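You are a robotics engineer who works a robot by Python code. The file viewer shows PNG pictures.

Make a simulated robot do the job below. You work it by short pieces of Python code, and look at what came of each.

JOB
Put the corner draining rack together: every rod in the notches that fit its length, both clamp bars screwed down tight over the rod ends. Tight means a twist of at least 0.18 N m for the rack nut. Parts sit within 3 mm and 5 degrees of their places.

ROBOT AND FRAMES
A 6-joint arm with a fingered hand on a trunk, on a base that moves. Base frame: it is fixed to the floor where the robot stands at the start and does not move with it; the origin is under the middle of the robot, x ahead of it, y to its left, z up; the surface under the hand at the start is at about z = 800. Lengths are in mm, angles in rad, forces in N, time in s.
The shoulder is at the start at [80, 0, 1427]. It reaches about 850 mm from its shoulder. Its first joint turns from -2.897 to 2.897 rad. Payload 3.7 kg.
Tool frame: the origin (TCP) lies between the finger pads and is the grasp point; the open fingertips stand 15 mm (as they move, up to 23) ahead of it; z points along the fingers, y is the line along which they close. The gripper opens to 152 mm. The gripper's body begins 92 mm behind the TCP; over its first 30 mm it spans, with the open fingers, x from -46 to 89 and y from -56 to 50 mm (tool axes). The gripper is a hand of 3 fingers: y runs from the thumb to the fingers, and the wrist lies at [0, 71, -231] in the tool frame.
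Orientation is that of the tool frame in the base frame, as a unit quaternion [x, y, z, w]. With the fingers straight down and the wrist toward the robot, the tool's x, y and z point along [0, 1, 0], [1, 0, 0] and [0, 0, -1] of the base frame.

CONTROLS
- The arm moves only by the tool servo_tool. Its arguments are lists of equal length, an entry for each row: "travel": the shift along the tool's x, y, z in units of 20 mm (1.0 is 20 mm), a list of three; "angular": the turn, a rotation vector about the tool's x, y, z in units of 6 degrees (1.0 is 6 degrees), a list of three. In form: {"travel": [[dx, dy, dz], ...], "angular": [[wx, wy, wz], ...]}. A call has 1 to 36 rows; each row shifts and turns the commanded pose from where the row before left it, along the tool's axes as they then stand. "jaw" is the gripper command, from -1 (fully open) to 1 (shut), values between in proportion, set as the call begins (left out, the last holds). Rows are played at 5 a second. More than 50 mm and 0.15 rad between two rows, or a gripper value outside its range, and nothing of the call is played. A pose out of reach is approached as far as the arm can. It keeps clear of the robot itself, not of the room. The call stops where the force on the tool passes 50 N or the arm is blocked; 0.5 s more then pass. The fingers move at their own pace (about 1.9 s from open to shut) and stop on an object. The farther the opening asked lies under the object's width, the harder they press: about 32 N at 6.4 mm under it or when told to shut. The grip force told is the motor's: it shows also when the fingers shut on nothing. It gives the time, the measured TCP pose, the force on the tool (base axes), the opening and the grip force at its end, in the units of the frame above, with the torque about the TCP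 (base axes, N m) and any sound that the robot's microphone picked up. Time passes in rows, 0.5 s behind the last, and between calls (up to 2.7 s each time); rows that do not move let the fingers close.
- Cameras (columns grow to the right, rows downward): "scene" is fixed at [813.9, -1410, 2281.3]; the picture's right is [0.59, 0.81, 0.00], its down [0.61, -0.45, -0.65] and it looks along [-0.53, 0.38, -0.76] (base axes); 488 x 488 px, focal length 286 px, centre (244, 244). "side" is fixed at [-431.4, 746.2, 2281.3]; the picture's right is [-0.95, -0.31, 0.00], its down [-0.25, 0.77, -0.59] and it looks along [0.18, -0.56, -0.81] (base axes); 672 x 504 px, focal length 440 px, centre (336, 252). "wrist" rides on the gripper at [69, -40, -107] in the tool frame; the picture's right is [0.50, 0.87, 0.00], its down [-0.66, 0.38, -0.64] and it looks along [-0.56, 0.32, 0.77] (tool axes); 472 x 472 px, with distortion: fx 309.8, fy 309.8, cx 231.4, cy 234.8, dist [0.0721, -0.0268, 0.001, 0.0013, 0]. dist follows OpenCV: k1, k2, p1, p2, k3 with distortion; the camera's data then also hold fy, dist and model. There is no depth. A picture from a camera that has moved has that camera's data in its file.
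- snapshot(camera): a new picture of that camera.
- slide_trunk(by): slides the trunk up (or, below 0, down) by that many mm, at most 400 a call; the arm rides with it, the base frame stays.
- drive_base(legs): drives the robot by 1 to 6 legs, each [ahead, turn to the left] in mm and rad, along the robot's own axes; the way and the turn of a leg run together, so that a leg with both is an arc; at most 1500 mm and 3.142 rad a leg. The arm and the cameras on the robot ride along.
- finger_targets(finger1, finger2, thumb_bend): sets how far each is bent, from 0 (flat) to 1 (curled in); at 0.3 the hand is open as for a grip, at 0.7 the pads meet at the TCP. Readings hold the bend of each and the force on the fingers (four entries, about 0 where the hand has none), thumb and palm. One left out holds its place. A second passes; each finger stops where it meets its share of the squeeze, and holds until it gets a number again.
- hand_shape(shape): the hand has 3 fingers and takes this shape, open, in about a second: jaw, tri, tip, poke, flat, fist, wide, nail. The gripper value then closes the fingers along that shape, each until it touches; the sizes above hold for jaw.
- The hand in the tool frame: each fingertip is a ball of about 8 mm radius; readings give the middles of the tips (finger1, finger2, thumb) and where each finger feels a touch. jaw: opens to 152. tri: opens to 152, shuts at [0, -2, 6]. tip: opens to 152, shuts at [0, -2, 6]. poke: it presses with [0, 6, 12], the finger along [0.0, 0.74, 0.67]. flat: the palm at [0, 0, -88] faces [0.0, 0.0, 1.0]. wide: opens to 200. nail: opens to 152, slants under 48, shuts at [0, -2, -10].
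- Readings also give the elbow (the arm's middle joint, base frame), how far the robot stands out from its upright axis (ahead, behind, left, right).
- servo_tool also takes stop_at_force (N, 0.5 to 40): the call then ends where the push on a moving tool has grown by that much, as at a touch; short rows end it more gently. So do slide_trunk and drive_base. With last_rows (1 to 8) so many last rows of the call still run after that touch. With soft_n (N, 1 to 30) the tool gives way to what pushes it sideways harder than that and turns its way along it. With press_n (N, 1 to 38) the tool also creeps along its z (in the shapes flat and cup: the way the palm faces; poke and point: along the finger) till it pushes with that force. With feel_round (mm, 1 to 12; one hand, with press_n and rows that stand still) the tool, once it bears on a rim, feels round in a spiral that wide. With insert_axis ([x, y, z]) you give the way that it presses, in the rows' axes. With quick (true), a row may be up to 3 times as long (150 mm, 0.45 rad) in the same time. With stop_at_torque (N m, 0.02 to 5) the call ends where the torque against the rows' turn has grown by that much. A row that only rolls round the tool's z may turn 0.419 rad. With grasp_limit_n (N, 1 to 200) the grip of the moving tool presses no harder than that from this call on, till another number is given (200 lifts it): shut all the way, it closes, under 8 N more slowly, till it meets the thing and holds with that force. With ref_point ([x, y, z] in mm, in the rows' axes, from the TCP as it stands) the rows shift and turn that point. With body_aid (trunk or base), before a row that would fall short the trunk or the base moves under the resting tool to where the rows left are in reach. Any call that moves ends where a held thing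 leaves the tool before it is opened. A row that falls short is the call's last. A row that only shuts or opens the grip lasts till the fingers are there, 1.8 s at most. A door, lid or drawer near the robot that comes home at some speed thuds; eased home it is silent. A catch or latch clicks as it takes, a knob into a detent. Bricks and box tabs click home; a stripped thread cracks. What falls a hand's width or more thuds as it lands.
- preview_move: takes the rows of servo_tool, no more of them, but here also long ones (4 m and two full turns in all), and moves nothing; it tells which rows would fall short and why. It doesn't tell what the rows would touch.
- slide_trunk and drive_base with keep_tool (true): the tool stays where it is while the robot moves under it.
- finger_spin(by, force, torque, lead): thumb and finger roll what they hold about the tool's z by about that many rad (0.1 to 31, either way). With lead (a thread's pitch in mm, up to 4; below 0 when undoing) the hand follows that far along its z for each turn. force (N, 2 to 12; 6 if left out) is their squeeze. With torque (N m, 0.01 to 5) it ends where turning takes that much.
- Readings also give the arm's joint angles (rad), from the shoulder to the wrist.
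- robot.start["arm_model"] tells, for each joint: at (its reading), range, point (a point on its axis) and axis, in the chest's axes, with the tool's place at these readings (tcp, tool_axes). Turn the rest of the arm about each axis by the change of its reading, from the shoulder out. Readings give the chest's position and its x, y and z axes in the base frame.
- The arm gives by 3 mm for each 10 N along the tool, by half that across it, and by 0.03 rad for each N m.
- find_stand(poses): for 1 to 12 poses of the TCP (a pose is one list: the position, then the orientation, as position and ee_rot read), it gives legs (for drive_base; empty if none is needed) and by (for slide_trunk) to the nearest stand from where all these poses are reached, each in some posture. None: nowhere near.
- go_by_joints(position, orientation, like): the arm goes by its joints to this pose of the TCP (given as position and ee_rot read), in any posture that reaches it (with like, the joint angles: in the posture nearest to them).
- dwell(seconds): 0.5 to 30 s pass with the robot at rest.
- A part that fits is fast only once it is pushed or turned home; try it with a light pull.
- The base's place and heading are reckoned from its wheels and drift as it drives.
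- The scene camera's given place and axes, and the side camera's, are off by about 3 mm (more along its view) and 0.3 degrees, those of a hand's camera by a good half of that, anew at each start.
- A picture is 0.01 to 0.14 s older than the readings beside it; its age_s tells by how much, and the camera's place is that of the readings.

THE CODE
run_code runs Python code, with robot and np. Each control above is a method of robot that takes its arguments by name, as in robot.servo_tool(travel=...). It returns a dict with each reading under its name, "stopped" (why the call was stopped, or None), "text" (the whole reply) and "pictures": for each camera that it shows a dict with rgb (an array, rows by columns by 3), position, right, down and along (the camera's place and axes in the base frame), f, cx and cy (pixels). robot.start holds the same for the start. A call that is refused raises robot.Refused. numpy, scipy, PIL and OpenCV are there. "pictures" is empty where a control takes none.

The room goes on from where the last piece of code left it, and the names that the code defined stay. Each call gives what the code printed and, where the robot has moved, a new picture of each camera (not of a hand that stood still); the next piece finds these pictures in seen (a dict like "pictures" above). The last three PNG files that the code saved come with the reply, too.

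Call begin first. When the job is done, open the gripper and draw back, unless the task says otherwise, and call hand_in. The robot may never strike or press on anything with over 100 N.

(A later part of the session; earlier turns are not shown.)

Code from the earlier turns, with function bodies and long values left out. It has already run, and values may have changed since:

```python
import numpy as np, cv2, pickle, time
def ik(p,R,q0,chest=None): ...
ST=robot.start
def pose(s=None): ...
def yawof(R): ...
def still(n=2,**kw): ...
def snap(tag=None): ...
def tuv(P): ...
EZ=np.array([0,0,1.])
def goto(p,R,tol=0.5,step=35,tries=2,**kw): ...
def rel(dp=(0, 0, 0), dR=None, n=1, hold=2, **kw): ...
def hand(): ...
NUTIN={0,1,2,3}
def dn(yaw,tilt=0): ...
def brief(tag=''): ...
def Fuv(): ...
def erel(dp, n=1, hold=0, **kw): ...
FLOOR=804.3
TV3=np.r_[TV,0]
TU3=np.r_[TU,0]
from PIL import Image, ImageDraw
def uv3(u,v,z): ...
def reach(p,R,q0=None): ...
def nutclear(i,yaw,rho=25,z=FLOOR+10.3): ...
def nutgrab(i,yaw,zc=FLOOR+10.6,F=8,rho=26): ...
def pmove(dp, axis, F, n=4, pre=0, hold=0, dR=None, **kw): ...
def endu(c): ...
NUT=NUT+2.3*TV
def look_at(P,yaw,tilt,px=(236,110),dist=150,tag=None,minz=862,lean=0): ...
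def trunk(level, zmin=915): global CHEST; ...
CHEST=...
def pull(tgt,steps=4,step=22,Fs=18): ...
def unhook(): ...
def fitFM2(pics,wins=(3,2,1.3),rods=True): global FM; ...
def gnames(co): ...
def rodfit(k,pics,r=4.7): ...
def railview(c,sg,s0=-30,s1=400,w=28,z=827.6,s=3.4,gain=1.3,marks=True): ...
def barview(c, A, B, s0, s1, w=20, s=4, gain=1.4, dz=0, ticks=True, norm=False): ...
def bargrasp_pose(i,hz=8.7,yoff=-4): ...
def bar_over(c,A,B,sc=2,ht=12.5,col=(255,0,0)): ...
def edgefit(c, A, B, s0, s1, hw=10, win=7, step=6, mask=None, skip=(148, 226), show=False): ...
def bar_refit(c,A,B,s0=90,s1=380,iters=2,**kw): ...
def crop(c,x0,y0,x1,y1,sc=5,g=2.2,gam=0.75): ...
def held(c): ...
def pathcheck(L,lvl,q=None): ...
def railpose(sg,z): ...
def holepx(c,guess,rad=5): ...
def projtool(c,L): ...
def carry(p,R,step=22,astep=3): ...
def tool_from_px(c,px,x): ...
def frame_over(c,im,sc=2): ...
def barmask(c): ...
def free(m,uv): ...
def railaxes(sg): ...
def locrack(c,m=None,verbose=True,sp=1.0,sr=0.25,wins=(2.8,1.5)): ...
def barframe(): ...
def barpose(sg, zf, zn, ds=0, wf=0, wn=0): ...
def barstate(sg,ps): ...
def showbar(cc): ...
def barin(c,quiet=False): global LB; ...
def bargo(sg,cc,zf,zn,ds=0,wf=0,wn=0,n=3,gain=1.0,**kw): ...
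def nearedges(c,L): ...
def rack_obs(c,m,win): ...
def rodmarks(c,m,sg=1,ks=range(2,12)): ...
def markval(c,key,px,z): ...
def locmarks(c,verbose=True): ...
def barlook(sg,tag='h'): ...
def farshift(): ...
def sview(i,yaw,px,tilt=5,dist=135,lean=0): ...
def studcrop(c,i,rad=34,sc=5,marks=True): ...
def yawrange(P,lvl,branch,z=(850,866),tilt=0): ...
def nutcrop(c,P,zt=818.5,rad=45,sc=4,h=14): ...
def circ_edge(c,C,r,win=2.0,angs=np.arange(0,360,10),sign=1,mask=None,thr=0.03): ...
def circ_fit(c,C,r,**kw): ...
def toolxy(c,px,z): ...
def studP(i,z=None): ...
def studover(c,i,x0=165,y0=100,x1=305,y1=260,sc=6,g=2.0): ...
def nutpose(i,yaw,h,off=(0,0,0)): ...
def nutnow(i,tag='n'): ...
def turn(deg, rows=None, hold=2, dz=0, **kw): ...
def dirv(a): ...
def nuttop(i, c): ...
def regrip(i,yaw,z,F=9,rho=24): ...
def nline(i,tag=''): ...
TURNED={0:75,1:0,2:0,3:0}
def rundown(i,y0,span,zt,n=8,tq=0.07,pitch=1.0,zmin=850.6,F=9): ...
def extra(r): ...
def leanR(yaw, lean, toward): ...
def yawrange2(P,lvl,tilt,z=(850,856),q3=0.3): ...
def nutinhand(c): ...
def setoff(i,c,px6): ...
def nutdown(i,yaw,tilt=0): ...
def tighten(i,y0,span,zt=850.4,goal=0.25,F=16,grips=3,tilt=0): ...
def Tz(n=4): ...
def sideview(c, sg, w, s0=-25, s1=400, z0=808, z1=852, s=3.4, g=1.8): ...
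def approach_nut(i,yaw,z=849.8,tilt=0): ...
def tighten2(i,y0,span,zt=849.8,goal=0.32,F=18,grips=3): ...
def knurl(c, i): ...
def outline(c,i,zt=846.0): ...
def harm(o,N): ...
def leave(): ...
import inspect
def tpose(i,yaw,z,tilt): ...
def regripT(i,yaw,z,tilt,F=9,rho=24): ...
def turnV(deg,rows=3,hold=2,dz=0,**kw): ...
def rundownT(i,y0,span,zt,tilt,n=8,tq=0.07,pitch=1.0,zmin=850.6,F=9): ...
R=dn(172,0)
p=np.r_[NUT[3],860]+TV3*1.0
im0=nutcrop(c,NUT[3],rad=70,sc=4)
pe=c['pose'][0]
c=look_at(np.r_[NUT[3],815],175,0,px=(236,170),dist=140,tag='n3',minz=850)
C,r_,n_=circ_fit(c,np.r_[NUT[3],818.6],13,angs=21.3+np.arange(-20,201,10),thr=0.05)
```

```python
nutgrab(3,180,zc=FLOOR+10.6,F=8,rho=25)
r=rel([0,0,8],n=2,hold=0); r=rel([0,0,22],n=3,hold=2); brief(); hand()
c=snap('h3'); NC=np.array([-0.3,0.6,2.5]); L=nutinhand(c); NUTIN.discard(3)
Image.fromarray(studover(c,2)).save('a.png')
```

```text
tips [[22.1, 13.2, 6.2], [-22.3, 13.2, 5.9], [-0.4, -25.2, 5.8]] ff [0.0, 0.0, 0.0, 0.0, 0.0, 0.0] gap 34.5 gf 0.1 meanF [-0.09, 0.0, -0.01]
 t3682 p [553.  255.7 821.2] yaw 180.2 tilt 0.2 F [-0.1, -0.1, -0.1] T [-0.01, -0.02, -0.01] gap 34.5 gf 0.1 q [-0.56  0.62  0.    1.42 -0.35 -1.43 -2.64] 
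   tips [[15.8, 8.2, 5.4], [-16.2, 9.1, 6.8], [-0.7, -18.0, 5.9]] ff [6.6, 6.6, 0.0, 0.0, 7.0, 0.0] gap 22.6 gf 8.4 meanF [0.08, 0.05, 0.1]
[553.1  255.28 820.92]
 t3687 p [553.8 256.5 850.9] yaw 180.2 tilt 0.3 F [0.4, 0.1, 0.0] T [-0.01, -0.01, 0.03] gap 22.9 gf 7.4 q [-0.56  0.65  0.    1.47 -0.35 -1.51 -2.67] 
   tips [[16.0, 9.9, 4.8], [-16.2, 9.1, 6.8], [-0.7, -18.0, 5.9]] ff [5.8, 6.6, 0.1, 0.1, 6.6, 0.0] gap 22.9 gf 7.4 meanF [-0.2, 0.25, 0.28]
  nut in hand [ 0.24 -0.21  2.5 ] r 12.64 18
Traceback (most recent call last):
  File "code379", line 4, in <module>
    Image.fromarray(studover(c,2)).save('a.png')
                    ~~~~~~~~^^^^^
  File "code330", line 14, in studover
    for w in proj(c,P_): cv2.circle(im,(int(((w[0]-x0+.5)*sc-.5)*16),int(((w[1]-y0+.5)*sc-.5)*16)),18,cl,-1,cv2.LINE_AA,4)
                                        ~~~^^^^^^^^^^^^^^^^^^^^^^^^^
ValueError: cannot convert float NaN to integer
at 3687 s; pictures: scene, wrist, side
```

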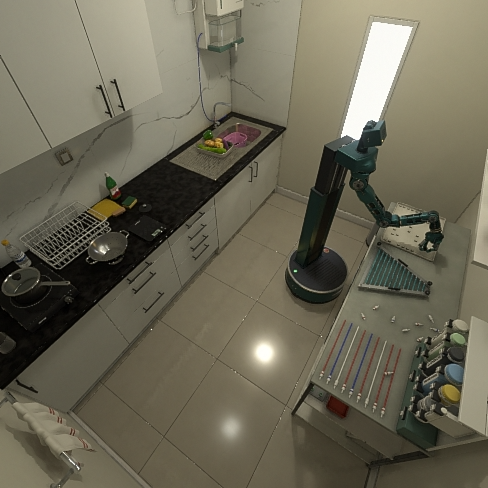

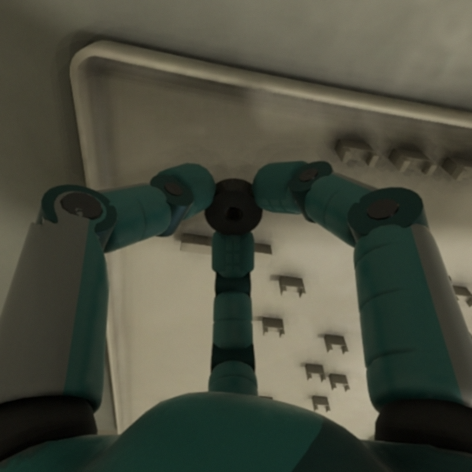

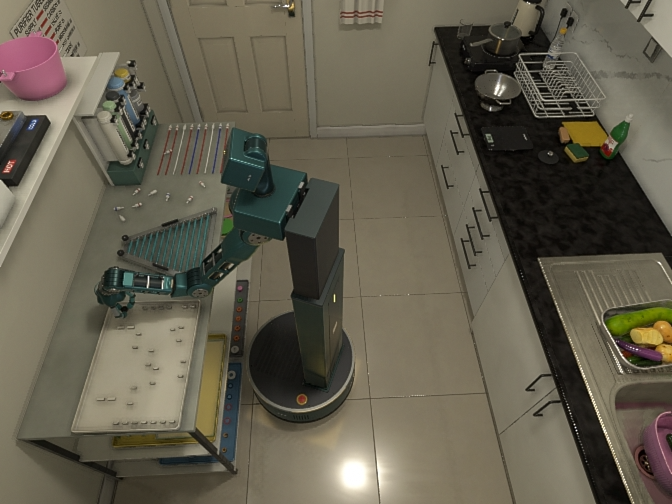

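```python
p,R=pose(); carry([p[0],p[1],905],R)
carry(uv3(565,-110,915),dn(162,0)); brief()
carry(uv3(490,-270,915),dn(140,0)); brief()
carry(uv3(390,-400,915),dn(120,0)); brief(); hand()
CH0=CHEST.copy()
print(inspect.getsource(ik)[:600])
```

```text
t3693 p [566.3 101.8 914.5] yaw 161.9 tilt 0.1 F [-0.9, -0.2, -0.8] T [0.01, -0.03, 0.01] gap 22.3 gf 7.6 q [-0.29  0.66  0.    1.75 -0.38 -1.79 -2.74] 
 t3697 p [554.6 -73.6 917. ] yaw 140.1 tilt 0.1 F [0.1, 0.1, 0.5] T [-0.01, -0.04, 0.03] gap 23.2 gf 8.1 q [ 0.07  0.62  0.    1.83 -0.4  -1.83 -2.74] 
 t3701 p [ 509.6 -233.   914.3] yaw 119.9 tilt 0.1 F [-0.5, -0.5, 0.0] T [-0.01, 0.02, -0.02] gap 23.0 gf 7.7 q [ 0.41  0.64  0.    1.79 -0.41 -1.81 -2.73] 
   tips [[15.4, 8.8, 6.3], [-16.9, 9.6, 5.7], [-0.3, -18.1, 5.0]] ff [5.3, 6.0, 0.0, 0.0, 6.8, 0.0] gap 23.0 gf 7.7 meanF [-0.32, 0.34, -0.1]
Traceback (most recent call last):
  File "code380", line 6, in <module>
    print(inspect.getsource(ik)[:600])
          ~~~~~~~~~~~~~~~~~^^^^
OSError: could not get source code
at 3701 s; pictures: scene, wrist, side
```

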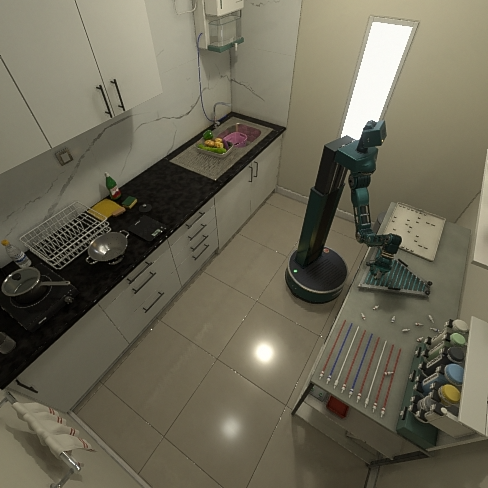

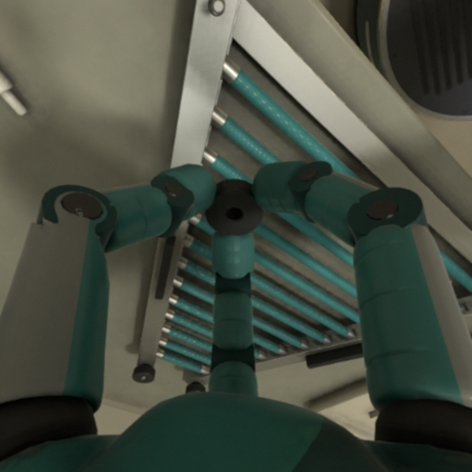

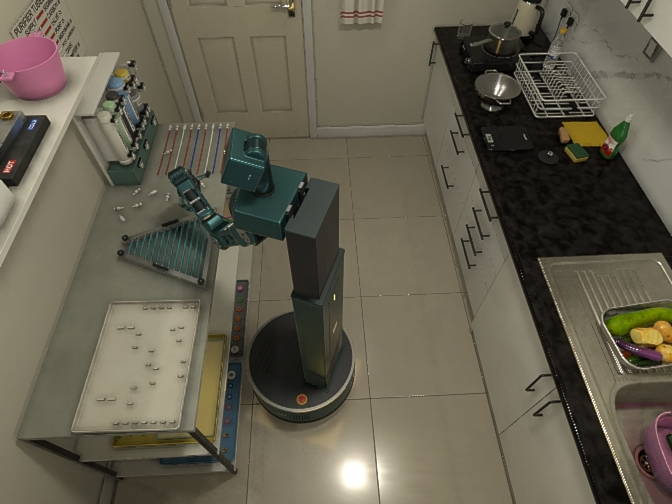

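```python
for lev in (-80,-30,0,30,60):
    q=np.array(ST['joint angles']); out=[]
    for y in range(126,34,-10):
        p,R=tpose(2,y,851-(lev+80),0); q,e=ik(p,R,q); out.append((y,round(float(e),1),round(float(q[3]),2),round(float(q[5]),2)))
    print(lev,out)
```

```text
-80 [(126, 0.0, 1.7, -1.57), (116, 0.0, 1.67, -1.6), (106, 0.0, 1.64, -1.65), (96, 0.0, 1.59, -1.7), (86, 0.0, 1.53, -1.77), (76, 0.0, 1.47, -1.84), (66, 0.0, 1.4, -1.92), (56, 0.0, 1.33, -2.0), (46, 16.2, 1.21, -2.01), (36, 32.7, 0.88, -2.01)]
-30 [(126, 0.0, 1.6, -1.41), (116, 0.0, 1.58, -1.45), (106, 0.0, 1.54, -1.51), (96, 0.0, 1.49, -1.57), (86, 0.0, 1.44, -1.64), (76, 0.0, 1.37, -1.72), (66, 0.0, 1.3, -1.8), (56, 0.0, 1.22, -1.88), (46, 0.0, 1.14, -1.96), (36, 6.7, 1.01, -2.01)]
0 [(126, 0.0, 1.53, -1.32), (116, 0.0, 1.51, -1.36), (106, 0.0, 1.47, -1.42), (96, 0.0, 1.42, -1.49), (86, 0.0, 1.36, -1.56), (76, 0.0, 1.29, -1.65), (66, 0.0, 1.22, -1.73), (56, 0.0, 1.14, -1.81), (46, 0.0, 1.05, -1.89), (36, 0.0, 0.95, -1.96)]
30 [(126, 0.0, 1.45, -1.22), (116, 0.0, 1.42, -1.26), (106, 0.0, 1.38, -1.33), (96, 0.0, 1.33, -1.4), (86, 0.0, 1.27, -1.48), (76, 0.0, 1.2, -1.56), (66, 0.0, 1.12, -1.65), (56, 0.0, 1.03, -1.73), (46, 0.0, 0.93, -1.8), (36, 0.0, 0.82, -1.86)]
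60 [(126, 0.0, 1.36, -1.11), (116, 0.0, 1.33, -1.16), (106, 0.0, 1.29, -1.23), (96, 0.0, 1.23, -1.31), (86, 0.0, 1.17, -1.39), (76, 0.0, 1.09, -1.48), (66, 0.0, 1.0, -1.56), (56, 0.0, 0.9, -1.63), (46, 0.0, 0.78, -1.7), (36, 0.0, 0.64, -1.74)]
at 3701 s; pictures: none, as the robot has not moved
```

```python
trunk(0); brief()
c=snap('h'); L=nutinhand(c)
p,R=nutpose(2,122,6,(-17,10,0))
carry(p+EZ*22,R); brief()
goto(p,R,step=8,stop_at_force=3); brief()
c=snap('s2'); L2=nutinhand(c)
Image.fromarray(studover(c,2)).save('a.png')
```

```text
trunk [0.4, 0.7, 1304.2] [-664.0, 176.0] tool z 993.5
 t3702 p [ 509.7 -232.6  993.5] yaw 119.9 tilt 0.1 F [0.8, 0.5, -0.7] T [-0.06, -0.04, -0.04] gap 23.0 gf 7.6 q [ 0.41  0.64  0.    1.78 -0.41 -1.81 -2.73] 
  nut in hand [0.13 0.27 2.5 ] r 12.80 18
 t3706 p [ 491.5 -278.1  892.7] yaw 121.9 tilt 0.2 F [-0.8, -0.7, -0.5] T [-0.01, 0.02, 0.0] gap 22.8 gf 7.5 q [ 0.53  0.48  0.    1.63 -0.31 -1.48 -2.73] 
 t3709 p [ 491.9 -278.1  869.1] yaw 122.0 tilt 0.3 F [0.7, -0.2, 0.0] T [0.02, -0.01, -0.02] gap 23.9 gf 7.9 q [ 0.53  0.46  0.    1.58 -0.31 -1.41 -2.71] 
  nut in hand [0.04 0.53 2.5 ] r 12.86 17
at 3709 s; pictures: scene, wrist, side, a.png
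```

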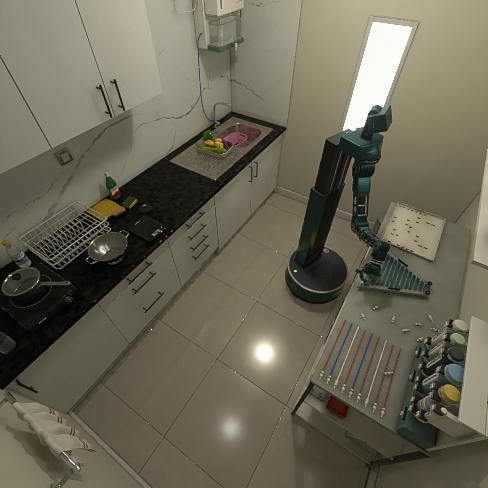

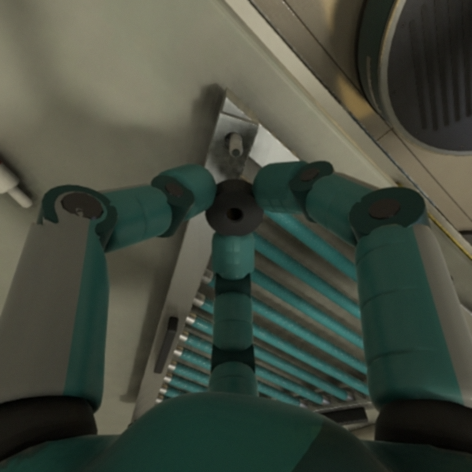

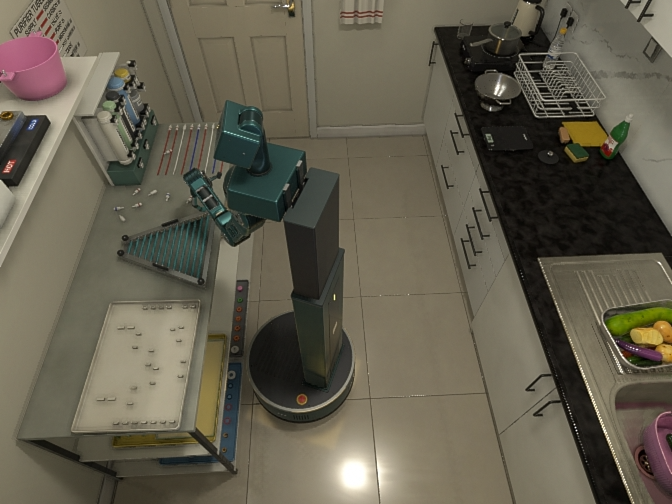

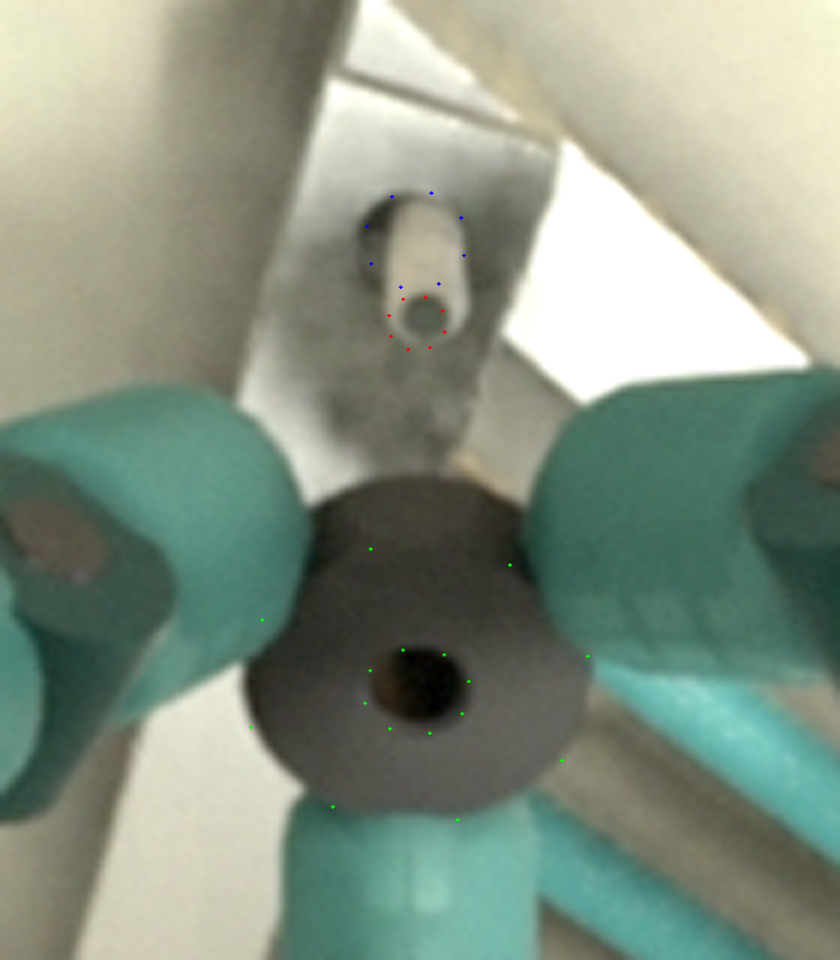

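```python
NC=np.array([0.05,0.5,2.5])
setoff(2,c,(425,316))
d=nutdown(2,122); brief(); hand()
c=snap('s2c'); Image.fromarray(studover(c,2)).save('a.png')
```

```text
SOFF [-0.87  0.11]
  nut bottom from stud top (u,v,z) [-0.45  0.36  2.93] yaw 122.0 F [-0.34, -0.15, -0.09] Tz -0.02 ff [5.7, 6.0, 7.0]
  nut bottom from stud top (u,v,z) [ 0.59  0.11 -1.53] yaw 122.0 F [0.32, 0.09, 0.09] Tz 0.03 ff [5.9, 6.6, 7.1]
  nut bottom from stud top (u,v,z) [-0.29  0.56 -7.43] yaw 122.0 F [0.2, 0.09, 0.05] Tz -0.02 ff [5.1, 5.6, 5.9]
  nut bottom from stud top (u,v,z) [  0.78   0.59 -11.85] yaw 122.0 F [0.68, 1.17, -0.58] Tz -0.03 ff [5.1, 5.8, 4.4]
 t3717 p [ 482.3 -294.7  851.5] yaw 122.0 tilt 0.3 F [0.3, 1.2, -0.9] T [0.05, -0.03, -0.03] gap 22.0 gf 8.1 q [ 0.57  0.45  0.    1.52 -0.28 -1.34 -2.73] 
   tips [[13.3, 8.1, 3.7], [-14.7, 8.2, 4.8], [0.1, -14.3, 5.2]] ff [5.1, 5.8, 0.1, 0.1, 4.4, 0.1] gap 22.0 gf 8.1 meanF [0.68, 1.17, -0.58]
at 3717 s; pictures: scene, wrist, side, a.png
```

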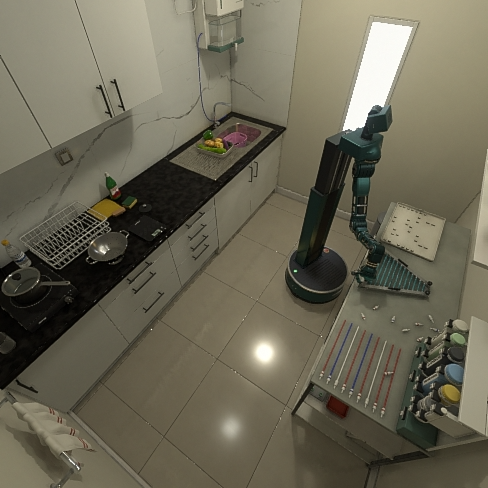

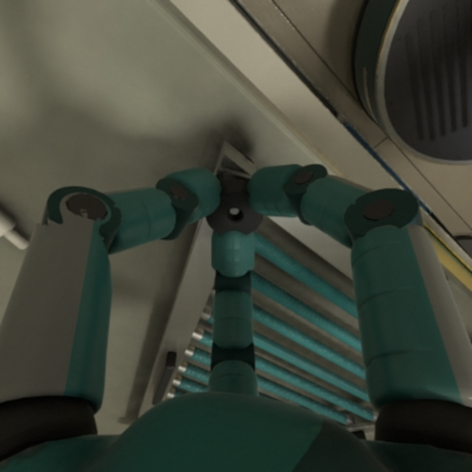

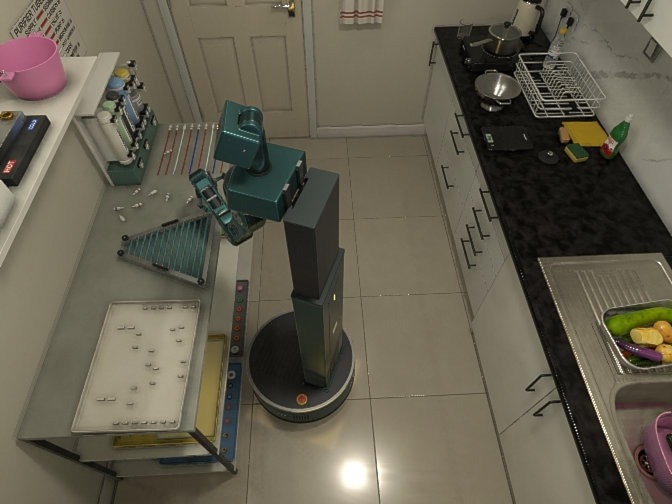

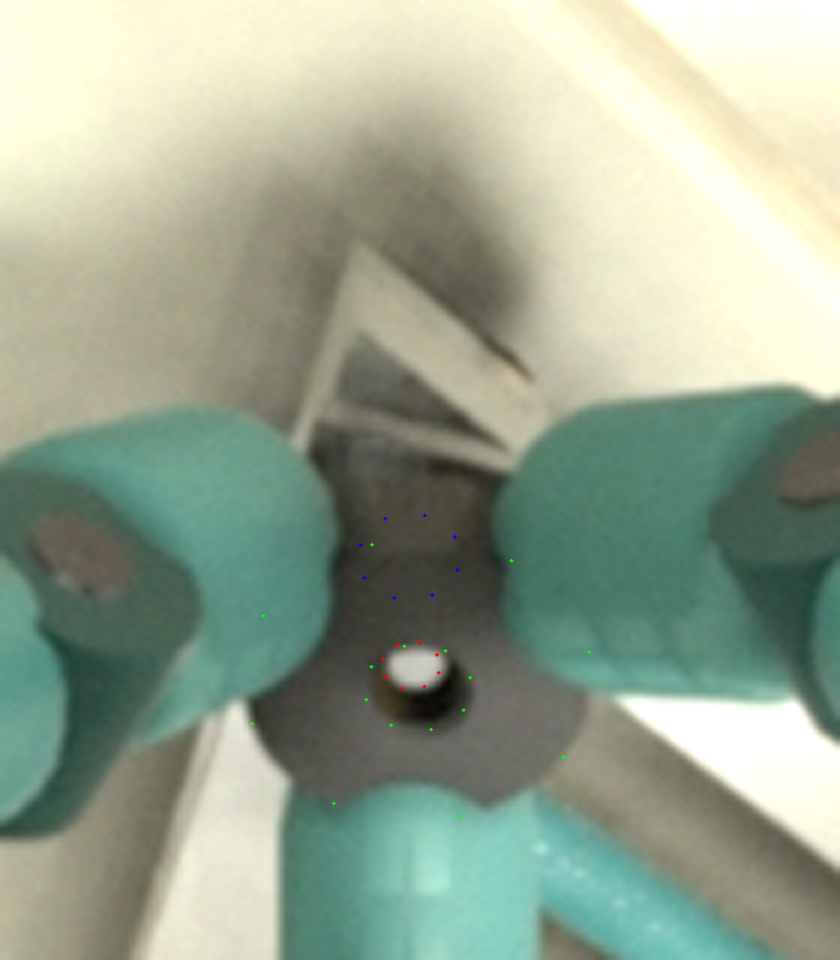

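```python
ya=yawof(pose()[1]); r=turn(60,rows=6,press_n=3,stop_at_torque=0.12); extra(r); TURNED[2]+=ya-yawof(pose()[1]); nline(2,'first'); brief()
NC=np.array([-0.4,-0.6,3.0])
zt,c=rundown(2,124,76,853.0,n=4); print(zt)
Image.fromarray(studover(c,2)).save('a.png')
```

```text
first yaw 61 z 851.0 off [-0.6  0.7] F [0.7 0.6 2.6] Tz 0.03 ff [6.3, 6.1, 5.1] gap 21.9 
 t3719 p [ 480.2 -295.1  851. ] yaw 61.4 tilt 0.2 F [0.7, -0.1, 2.9] T [-0.03, -0.04, 0.03] gap 21.9 gf 8.5 q [ 0.49  0.64  0.    1.18 -0.72 -1.77 -1.73] 
136° top 850.8 -0.1 yaw 48 z 852.1 off [0.3 0.4] F [2.  3.3 0. ] Tz 0.01 ff [8.4, 8.5, 6.8] gap 22.4 
213° top 849.5 -0.2 yaw 48 z 851.3 off [ 1.5 -1.3] F [ 2.6  1.1 -0.1] Tz 0.00 ff [7.5, 8.1, 6.3] gap 23.0 
289° top 850.3 -0.0 yaw 48 z 851.6 off [-0.7  1.7] F [ 2.2  1.5 -0.1] Tz 0.06 ff [8.0, 9.0, 6.5] gap 21.8 
365° top 849.4 0.2 yaw 48 z 852.0 off [-0.1 -0.5] F [ 1.5  3.  -0.1] Tz 0.01 ff [8.3, 7.7, 6.5] gap 23.8 
852.1555555555556
at 3753 s; pictures: scene, wrist, side, a.png
```

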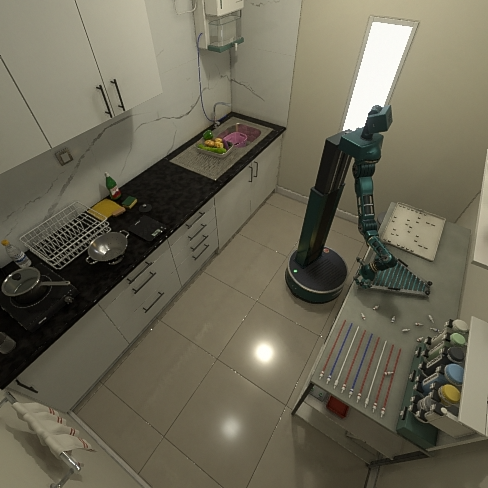

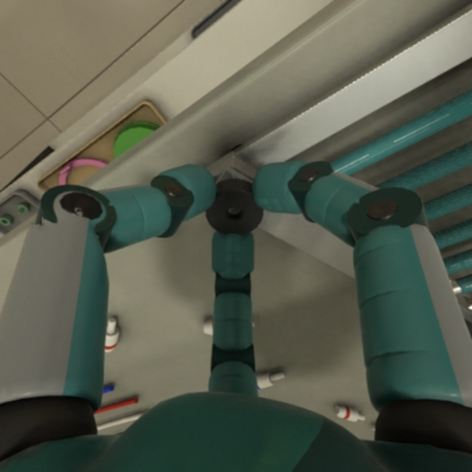

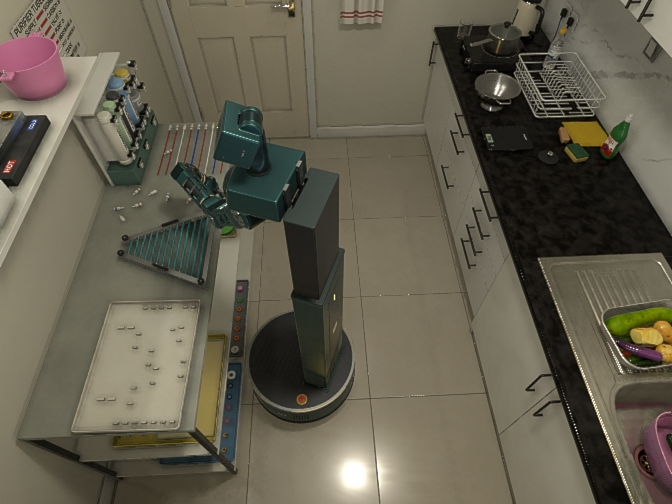

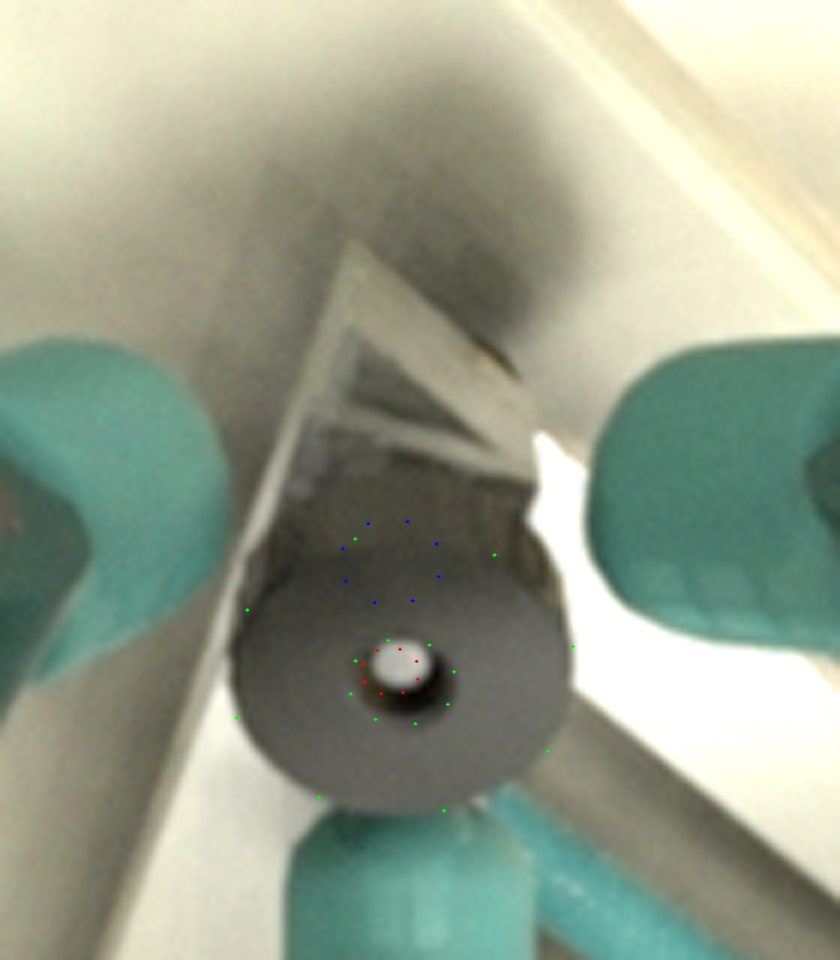

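```python
NC=np.array([-0.4,-0.9,3.0])
zt,c=rundown(2,124,76,zt,n=16); print(zt)
Image.fromarray(studover(c,2)).save('a.png')
```

```text
441° top 849.5 0.6 yaw 48 z 851.5 off [-1.  -0.9] F [1.1 1.5 0.1] Tz 0.02 ff [7.9, 8.1, 7.1] gap 22.4 
517° top 849.2 -0.3 yaw 48 z 851.8 off [-1.6  0.8] F [ 3.3 -0.7  0.2] Tz 0.05 ff [7.3, 8.8, 6.5] gap 22.6 
593° top 848.2 0.8 yaw 48 z 851.1 off [-0.7 -0.2] F [ 0.6 -0.3  0.2] Tz 0.01 ff [8.5, 7.9, 9.0] gap 21.4 
669° top 848.3 0.6 yaw 48 z 851.0 off [-1.2 -1.4] F [-0.8  2.9  0.1] Tz 0.04 ff [8.4, 6.4, 7.2] gap 22.9 
745° top 848.2 0.3 yaw 48 z 851.3 off [-1.2  1.6] F [-0.   0.2  0.1] Tz 0.04 ff [8.0, 8.4, 8.9] gap 19.1 
821° top 848.3 0.4 yaw 48 z 849.2 off [-0.6 -0.3] F [0.6 0.6 0.3] Tz 0.02 ff [6.2, 5.0, 5.2] gap 22.2 
897° top 847.6 0.3 yaw 48 z 849.0 off [-1.1  0.2] F [ 0.1  0.5 -0.1] Tz 0.04 ff [8.3, 7.9, 8.5] gap 21.4 
973° top 848.5 1.7 yaw 48 z 850.1 off [-1.5  0.6] F [-0.6  2.9 -0.1] Tz 0.00 ff [8.5, 7.0, 7.5] gap 21.5 
1050° top 847.6 0.7 yaw 47 z 849.5 off [-1.6  0.3] F [2.4 1.  0.5] Tz 0.03 ff [7.7, 10.5, 8.7] gap 21.0 
1126° top 847.1 0.0 yaw 48 z 850.5 off [-0.7  0.3] F [-0.2  2.  -0.5] Tz 0.00 ff [7.9, 6.6, 6.4] gap 23.5 
1202° top 847.5 0.4 yaw 48 z 851.7 off [-1.3 -0.2] F [-0.5  3.6 -0.5] Tz 0.05 ff [8.0, 7.3, 5.6] gap 24.7 
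1278° top 847.2 -0.3 yaw 48 z 850.2 off [-0.9 -0.4] F [-0.   0.6  0.2] Tz 0.04 ff [5.7, 5.1, 5.7] gap 20.9 
1354° top 846.5 -0.0 yaw 48 z 849.2 off [-2.   0.2] F [ 1.5  1.3 -0.3] Tz 0.03 ff [7.6, 8.6, 7.9] gap 20.5 
1430° top 846.2 -0.1 yaw 48 z 850.1 off [0.3 0.3] F [ 0.2 -0.3  0. ] Tz 0.05 ff [8.2, 8.0, 8.6] gap 21.2 
1506° top 845.8 -0.1 yaw 48 z 849.5 off [-1.2  1.1] F [-0.1  2.   0.2] Tz 0.08 ff [8.0, 8.5, 7.7] gap 21.1 stopped in row 8: the torque grew by the amount asked; the c
850.6
at 3875 s; pictures: scene, wrist, side, a.png
```

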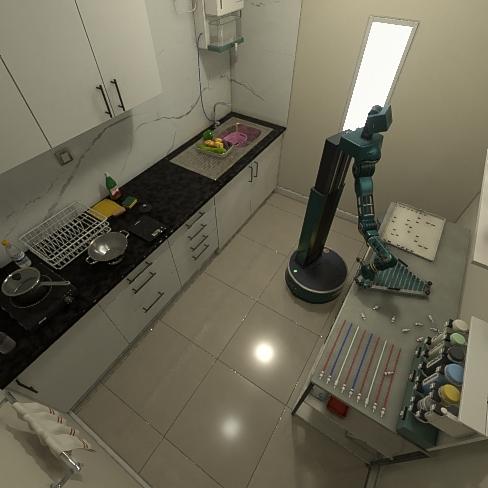

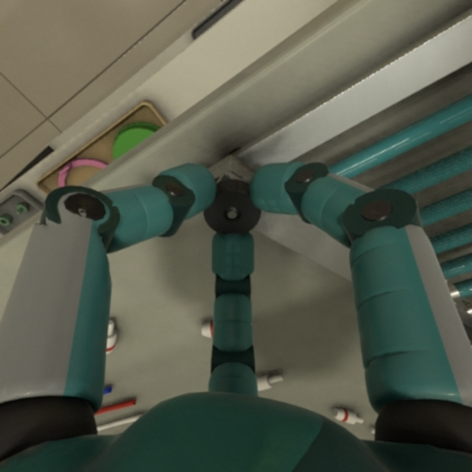

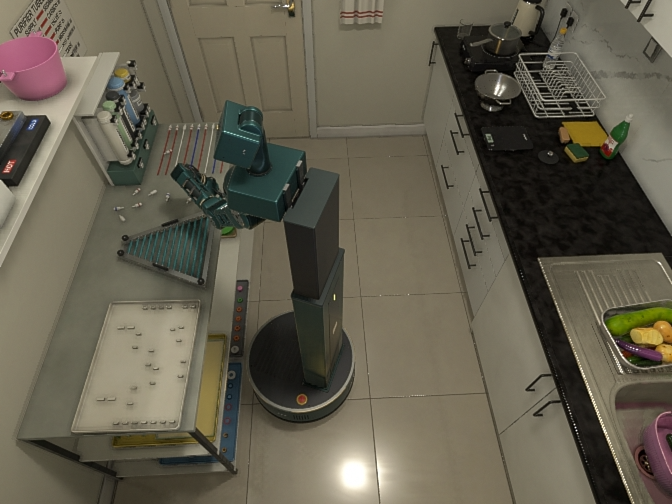

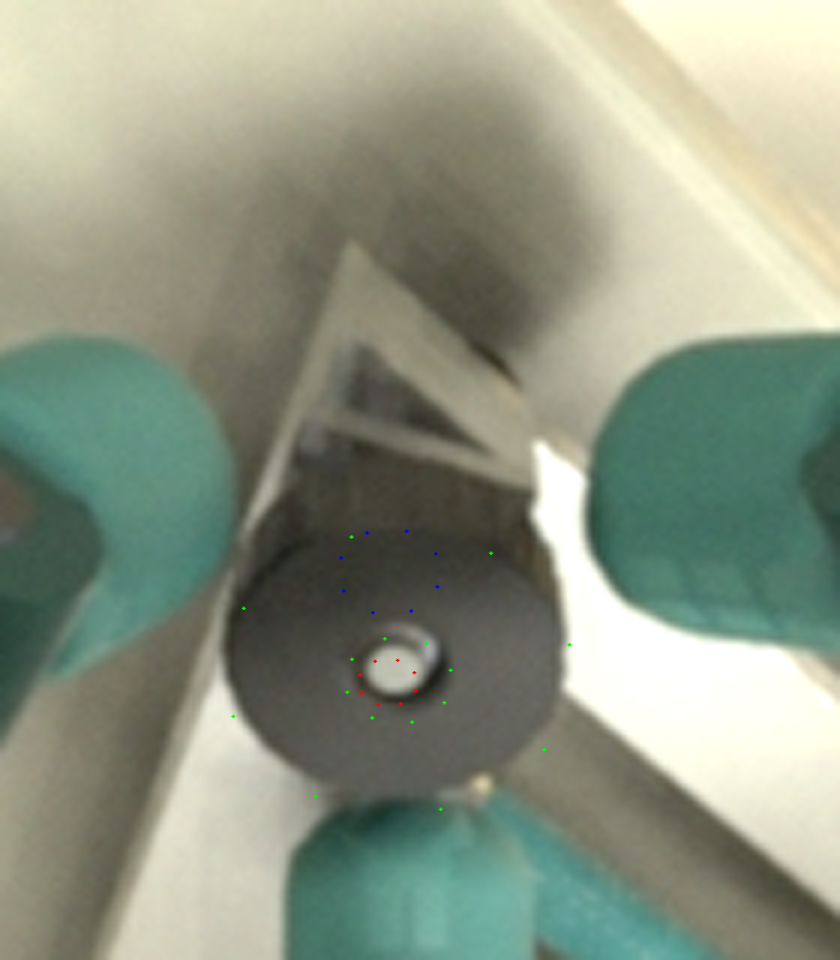

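```python
NC=np.array([-0.4,-0.6,3.0])
t=tighten2(2,122,66,zt=849.9,goal=0.29,F=28,grips=1); print(t)
c=snap('t2'); Image.fromarray(studover(c,2)).save('a.png')
```

```text
grip yaw 122 z 849.3 off [ 0.9 -0.4] F [-0.5  0.8 -2.3] Tz 0.07 ff [25.3, 25.4, 26.3] gap 20.1 
   1512° twist 0.082 F [-0.7  0.7 -3. ] ff [25.6, 25.5, 25.9]
   1518° twist 0.085 F [-1.   1.2 -3.4] ff [25.7, 25.1, 25.9]
   1524° twist 0.118 F [-0.9  1.3 -2.8] ff [26.7, 25.3, 25.7]
   1530° twist 0.088 F [-1.2  1.4 -3.2] ff [26.3, 25.5, 25.8]
   1536° twist 0.118 F [-0.5  1.  -2.6] ff [26.6, 25.4, 25.8]
   1542° twist 0.117 F [-1.1  1.9 -3. ] ff [26.8, 25.6, 26.3]
   1548° twist 0.140 F [-1.   1.  -2.8] ff [26.6, 25.6, 26.4]
   1554° twist 0.133 F [-1.2  1.2 -0.2] ff [26.6, 25.2, 26.4]
   1560° twist 0.125 F [-0.8  1.5 -0. ] ff [26.9, 25.6, 26.5]
   1565° twist 0.120 F [-1.4  1.4 -0.4] ff [26.9, 25.6, 26.5]
   1571° twist 0.140 F [-1.1  1.5 -0.2] ff [26.5, 25.2, 26.5]
0.14
at 3923 s; pictures: scene, wrist, side, a.png
```

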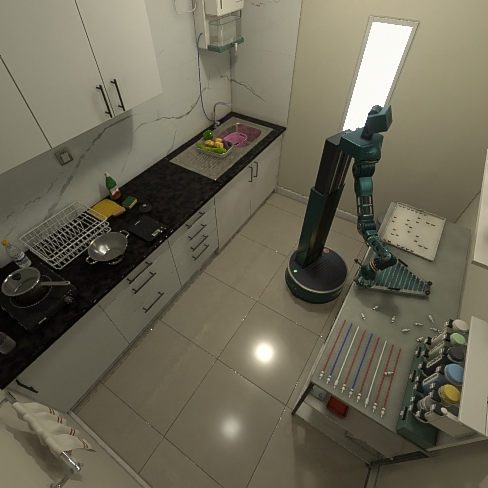

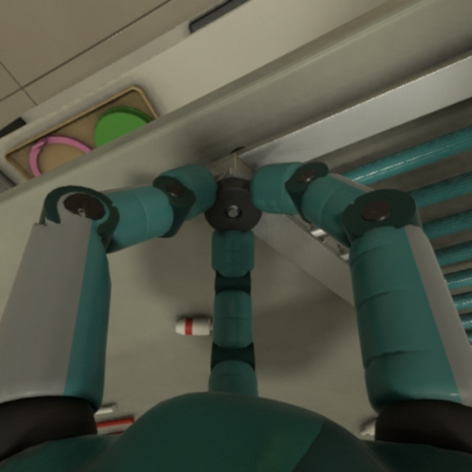

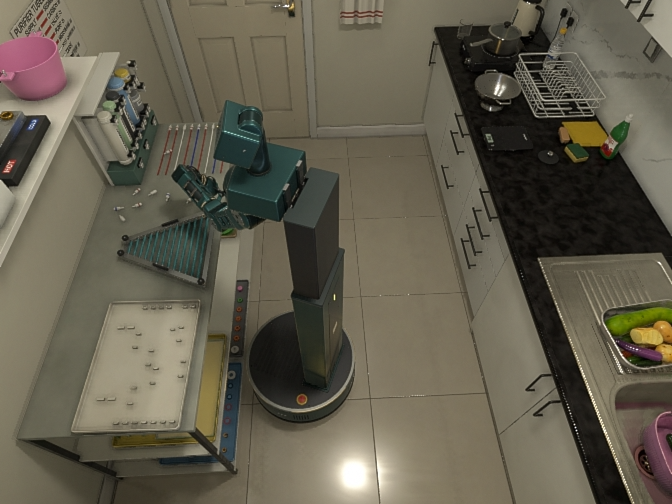

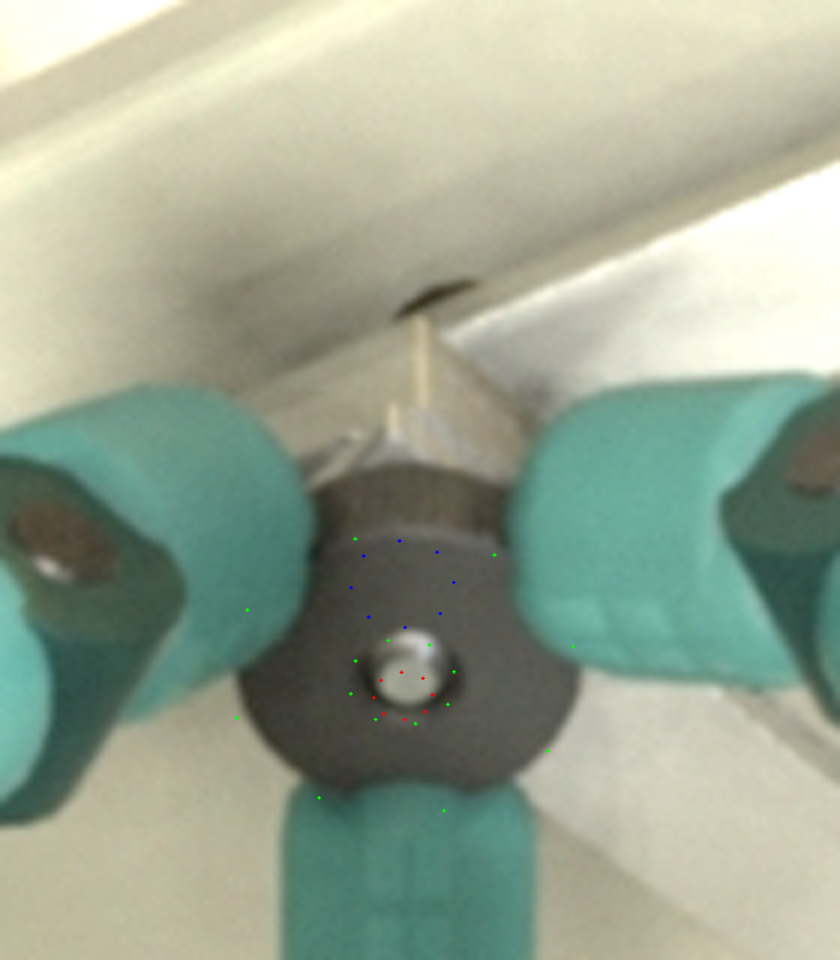

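```python
t=tighten2(2,122,66,zt=849.9,goal=0.29,F=28,grips=3); print(t)
c=snap('t2'); Image.fromarray(studover(c,2)).save('a.png')
```

```text
grip yaw 122 z 848.9 off [-0.1  0.3] F [ 0.6  0.5 -0. ] Tz 0.01 ff [24.1, 25.3, 26.0] gap 21.1 
  >> stopped in row 4: the torque grew by the amount asked; the commanded pose is now the measured one
   1577° twist 0.150 F [ 0.6  0.5 -0. ] ff [24.8, 26.2, 27.1]
   1582° twist 0.155 F [-0.1  0.7  0.2] ff [25.3, 27.0, 26.7]
   1588° twist 0.153 F [ 0.2  0.7 -0.3] ff [25.4, 27.0, 26.7]
   1594° twist 0.147 F [0.  0.3 0.2] ff [25.3, 27.3, 27.3]
   1599° twist 0.173 F [ 0.5 -0.6  0.1] ff [25.4, 27.8, 28.3]
   1604° twist 0.180 F [ 1.6 -2.   0.2] ff [24.2, 27.7, 28.5]
   1609° twist 0.173 F [0.4 0.4 0.1] ff [25.3, 27.5, 26.9]
   1614° twist 0.160 F [ 2.7  0.4 -0. ] ff [24.4, 28.2, 26.8]
   1619° twist 0.170 F [ 2.9 -1.1  0.1] ff [24.1, 28.4, 27.4]
   1624° twist 0.190 F [ 2.9 -0.1 -0. ] ff [24.2, 28.3, 26.9]
   1628° twist 0.208 F [ 1.9 -1.4  0.4] ff [23.6, 27.9, 26.8]
   1632° twist 0.201 F [ 3.4 -1.4 -0.1] ff [23.1, 28.4, 26.0]
   1636° twist 0.179 F [ 3.5 -1.2  0.1] ff [23.1, 28.3, 25.8]
 grip yaw 122 z 848.5 off [-0.3 -1.6] F [-0.9  0.8 -0.3] Tz -0.05 ff [24.7, 24.3, 24.3] gap 22.0 
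  >> stopped in row 5: the torque grew by the amount asked; the commanded pose is now the measured one
   1641° twist 0.190 F [-1.1  0.5 -0.9] ff [25.0, 24.7, 25.7]
   1645° twist 0.240 F [-0.4  0.7  0. ] ff [25.4, 24.8, 25.1]
   1647° twist 0.207 F [ 0.7 -1.8  0.1] ff [24.7, 24.9, 25.9]
   1650° twist 0.190 F [-0.3  0.4 -0.1] ff [25.5, 24.6, 24.8]
   1654° twist 0.213 F [-0.7  0.7 -0.2] ff [26.0, 24.8, 24.9]
   1658° twist 0.184 F [-0.7  1.  -0.1] ff [26.5, 25.3, 25.6]
   1662° twist 0.237 F [-0.   0.4  0.4] ff [26.3, 25.5, 25.7]
   1665° twist 0.200 F [-0.   0.3  0.3] ff [26.5, 25.9, 25.8]
   1669° twist 0.263 F [-0.2  0.3  0.4] ff [26.8, 26.3, 26.4]
   1670° twist 0.201 F [0.3 0.5 0.4] ff [26.7, 26.2, 26.4]
   1674° twist 0.230 F [0.2 0.2 0.4] ff [26.9, 26.5, 26.4]
   1676° twist 0.203 F [-0.5  0.2  0.1] ff [26.8, 26.4, 26.4]
   1680° twist 0.229 F [0.1 0.4 0.6] ff [26.5, 26.9, 26.9]
   1682° twist 0.211 F [-0.2  0.1  0.4] ff [26.4, 26.7, 26.9]
   1685° twist 0.231 F [0.  0.1 0.5] ff [25.5, 26.3, 26.6]
   1688° twist 0.224 F [-0.4  0.3  0.1] ff [25.7, 26.6, 26.9]
   1691° twist 0.239 F [-0.2  0.6  0. ] ff [26.0, 26.6, 26.9]
   1693° twist 0.226 F [-0.1  0.1  0.4] ff [25.9, 26.6, 27.0]
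   1696° twist 0.258 F [0.7 1.3 0. ] ff [26.6, 27.1, 27.1]
   1698° twist 0.369 F [-0.3  0.4  0. ] ff [26.9, 27.2, 27.5]
0.36875
at 4107 s; pictures: scene, wrist, side, a.png
```

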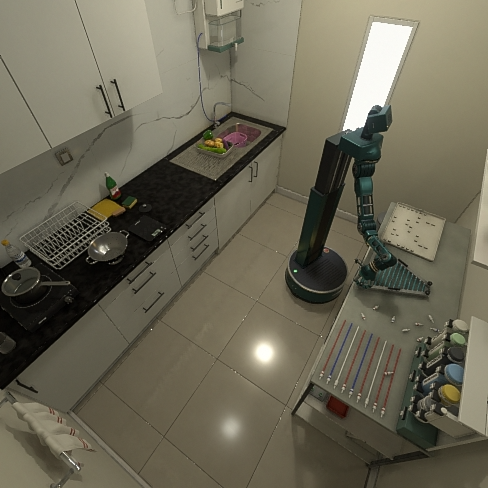

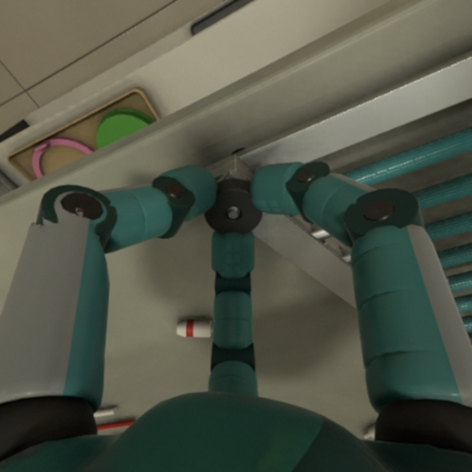

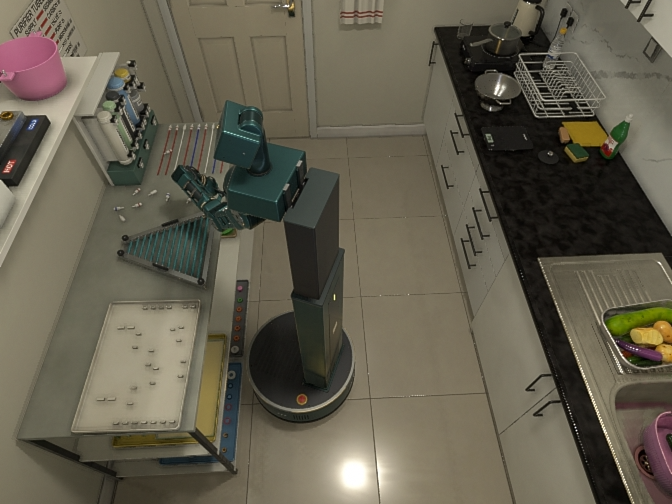

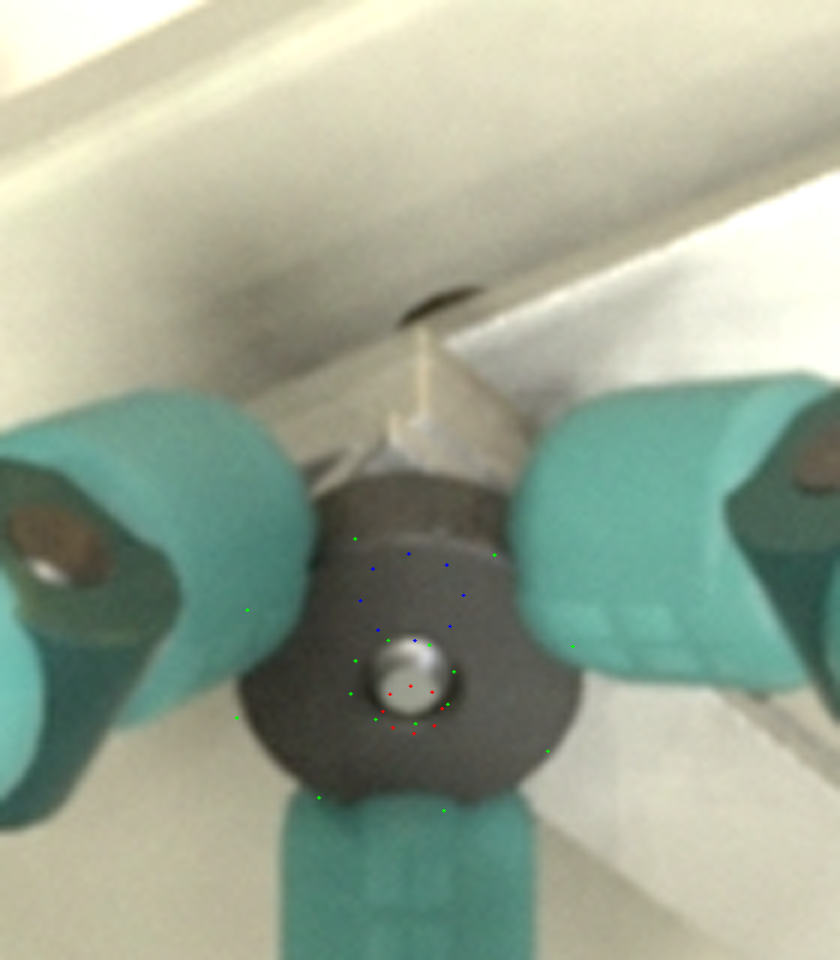

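```python
leave(); brief()
goto(uv3(360,-400,900),dn(115,0),tries=1); trunk(100); brief()
for u,v,z,y in [(380,-300,930,135),(380,-180,910,155),(345,-74,890,175),(345,-74,850,178),(345,-74,850,103)]:
    print((u,v,z,y),reach(uv3(u,v,z),dn(y,0)))
```

```text
t4110 p [ 472.  -297.6  893.6] yaw 55.6 tilt 0.4 F [0.1, 0.0, -0.2] T [-0.02, 0.01, 0.01] gap 36.5 gf 0.1 q [ 0.5   0.67  0.    1.28 -0.76 -1.92 -1.76] 
trunk [0.1, 0.2, 1403.7] [-764.0, 76.0] tool z 1013.3
 t4115 p [ 478.8 -243.2 1013.3] yaw 115.0 tilt 0.3 F [0.3, 1.0, 0.0] T [-0.02, 0.04, 0.02] gap 36.5 gf 0.2 q [ 0.45  0.45  0.    1.77 -0.43 -1.65 -2.62] 
(380, -300, 930, 135) (0.0, array([ 0.27,  0.18,  0.  ,  1.86, -0.33, -1.41, -2.68]))
(380, -180, 910, 155) (0.0, array([-0.  , -0.03,  0.  ,  2.04, -0.28, -1.37, -2.74]))
(345, -74, 890, 175) (0.0, array([-0.31, -0.25,  0.  ,  2.17, -0.26, -1.27, -2.75]))
(345, -74, 850, 178) (0.0, array([-0.29, -0.27,  0.  ,  2.03, -0.23, -1.1 , -2.78]))
(345, -74, 850, 103) (0.0, array([-0.46, -0.05,  0.  ,  1.83, -0.72, -1.88, -1.53]))
at 4115 s; pictures: scene, wrist, side
```

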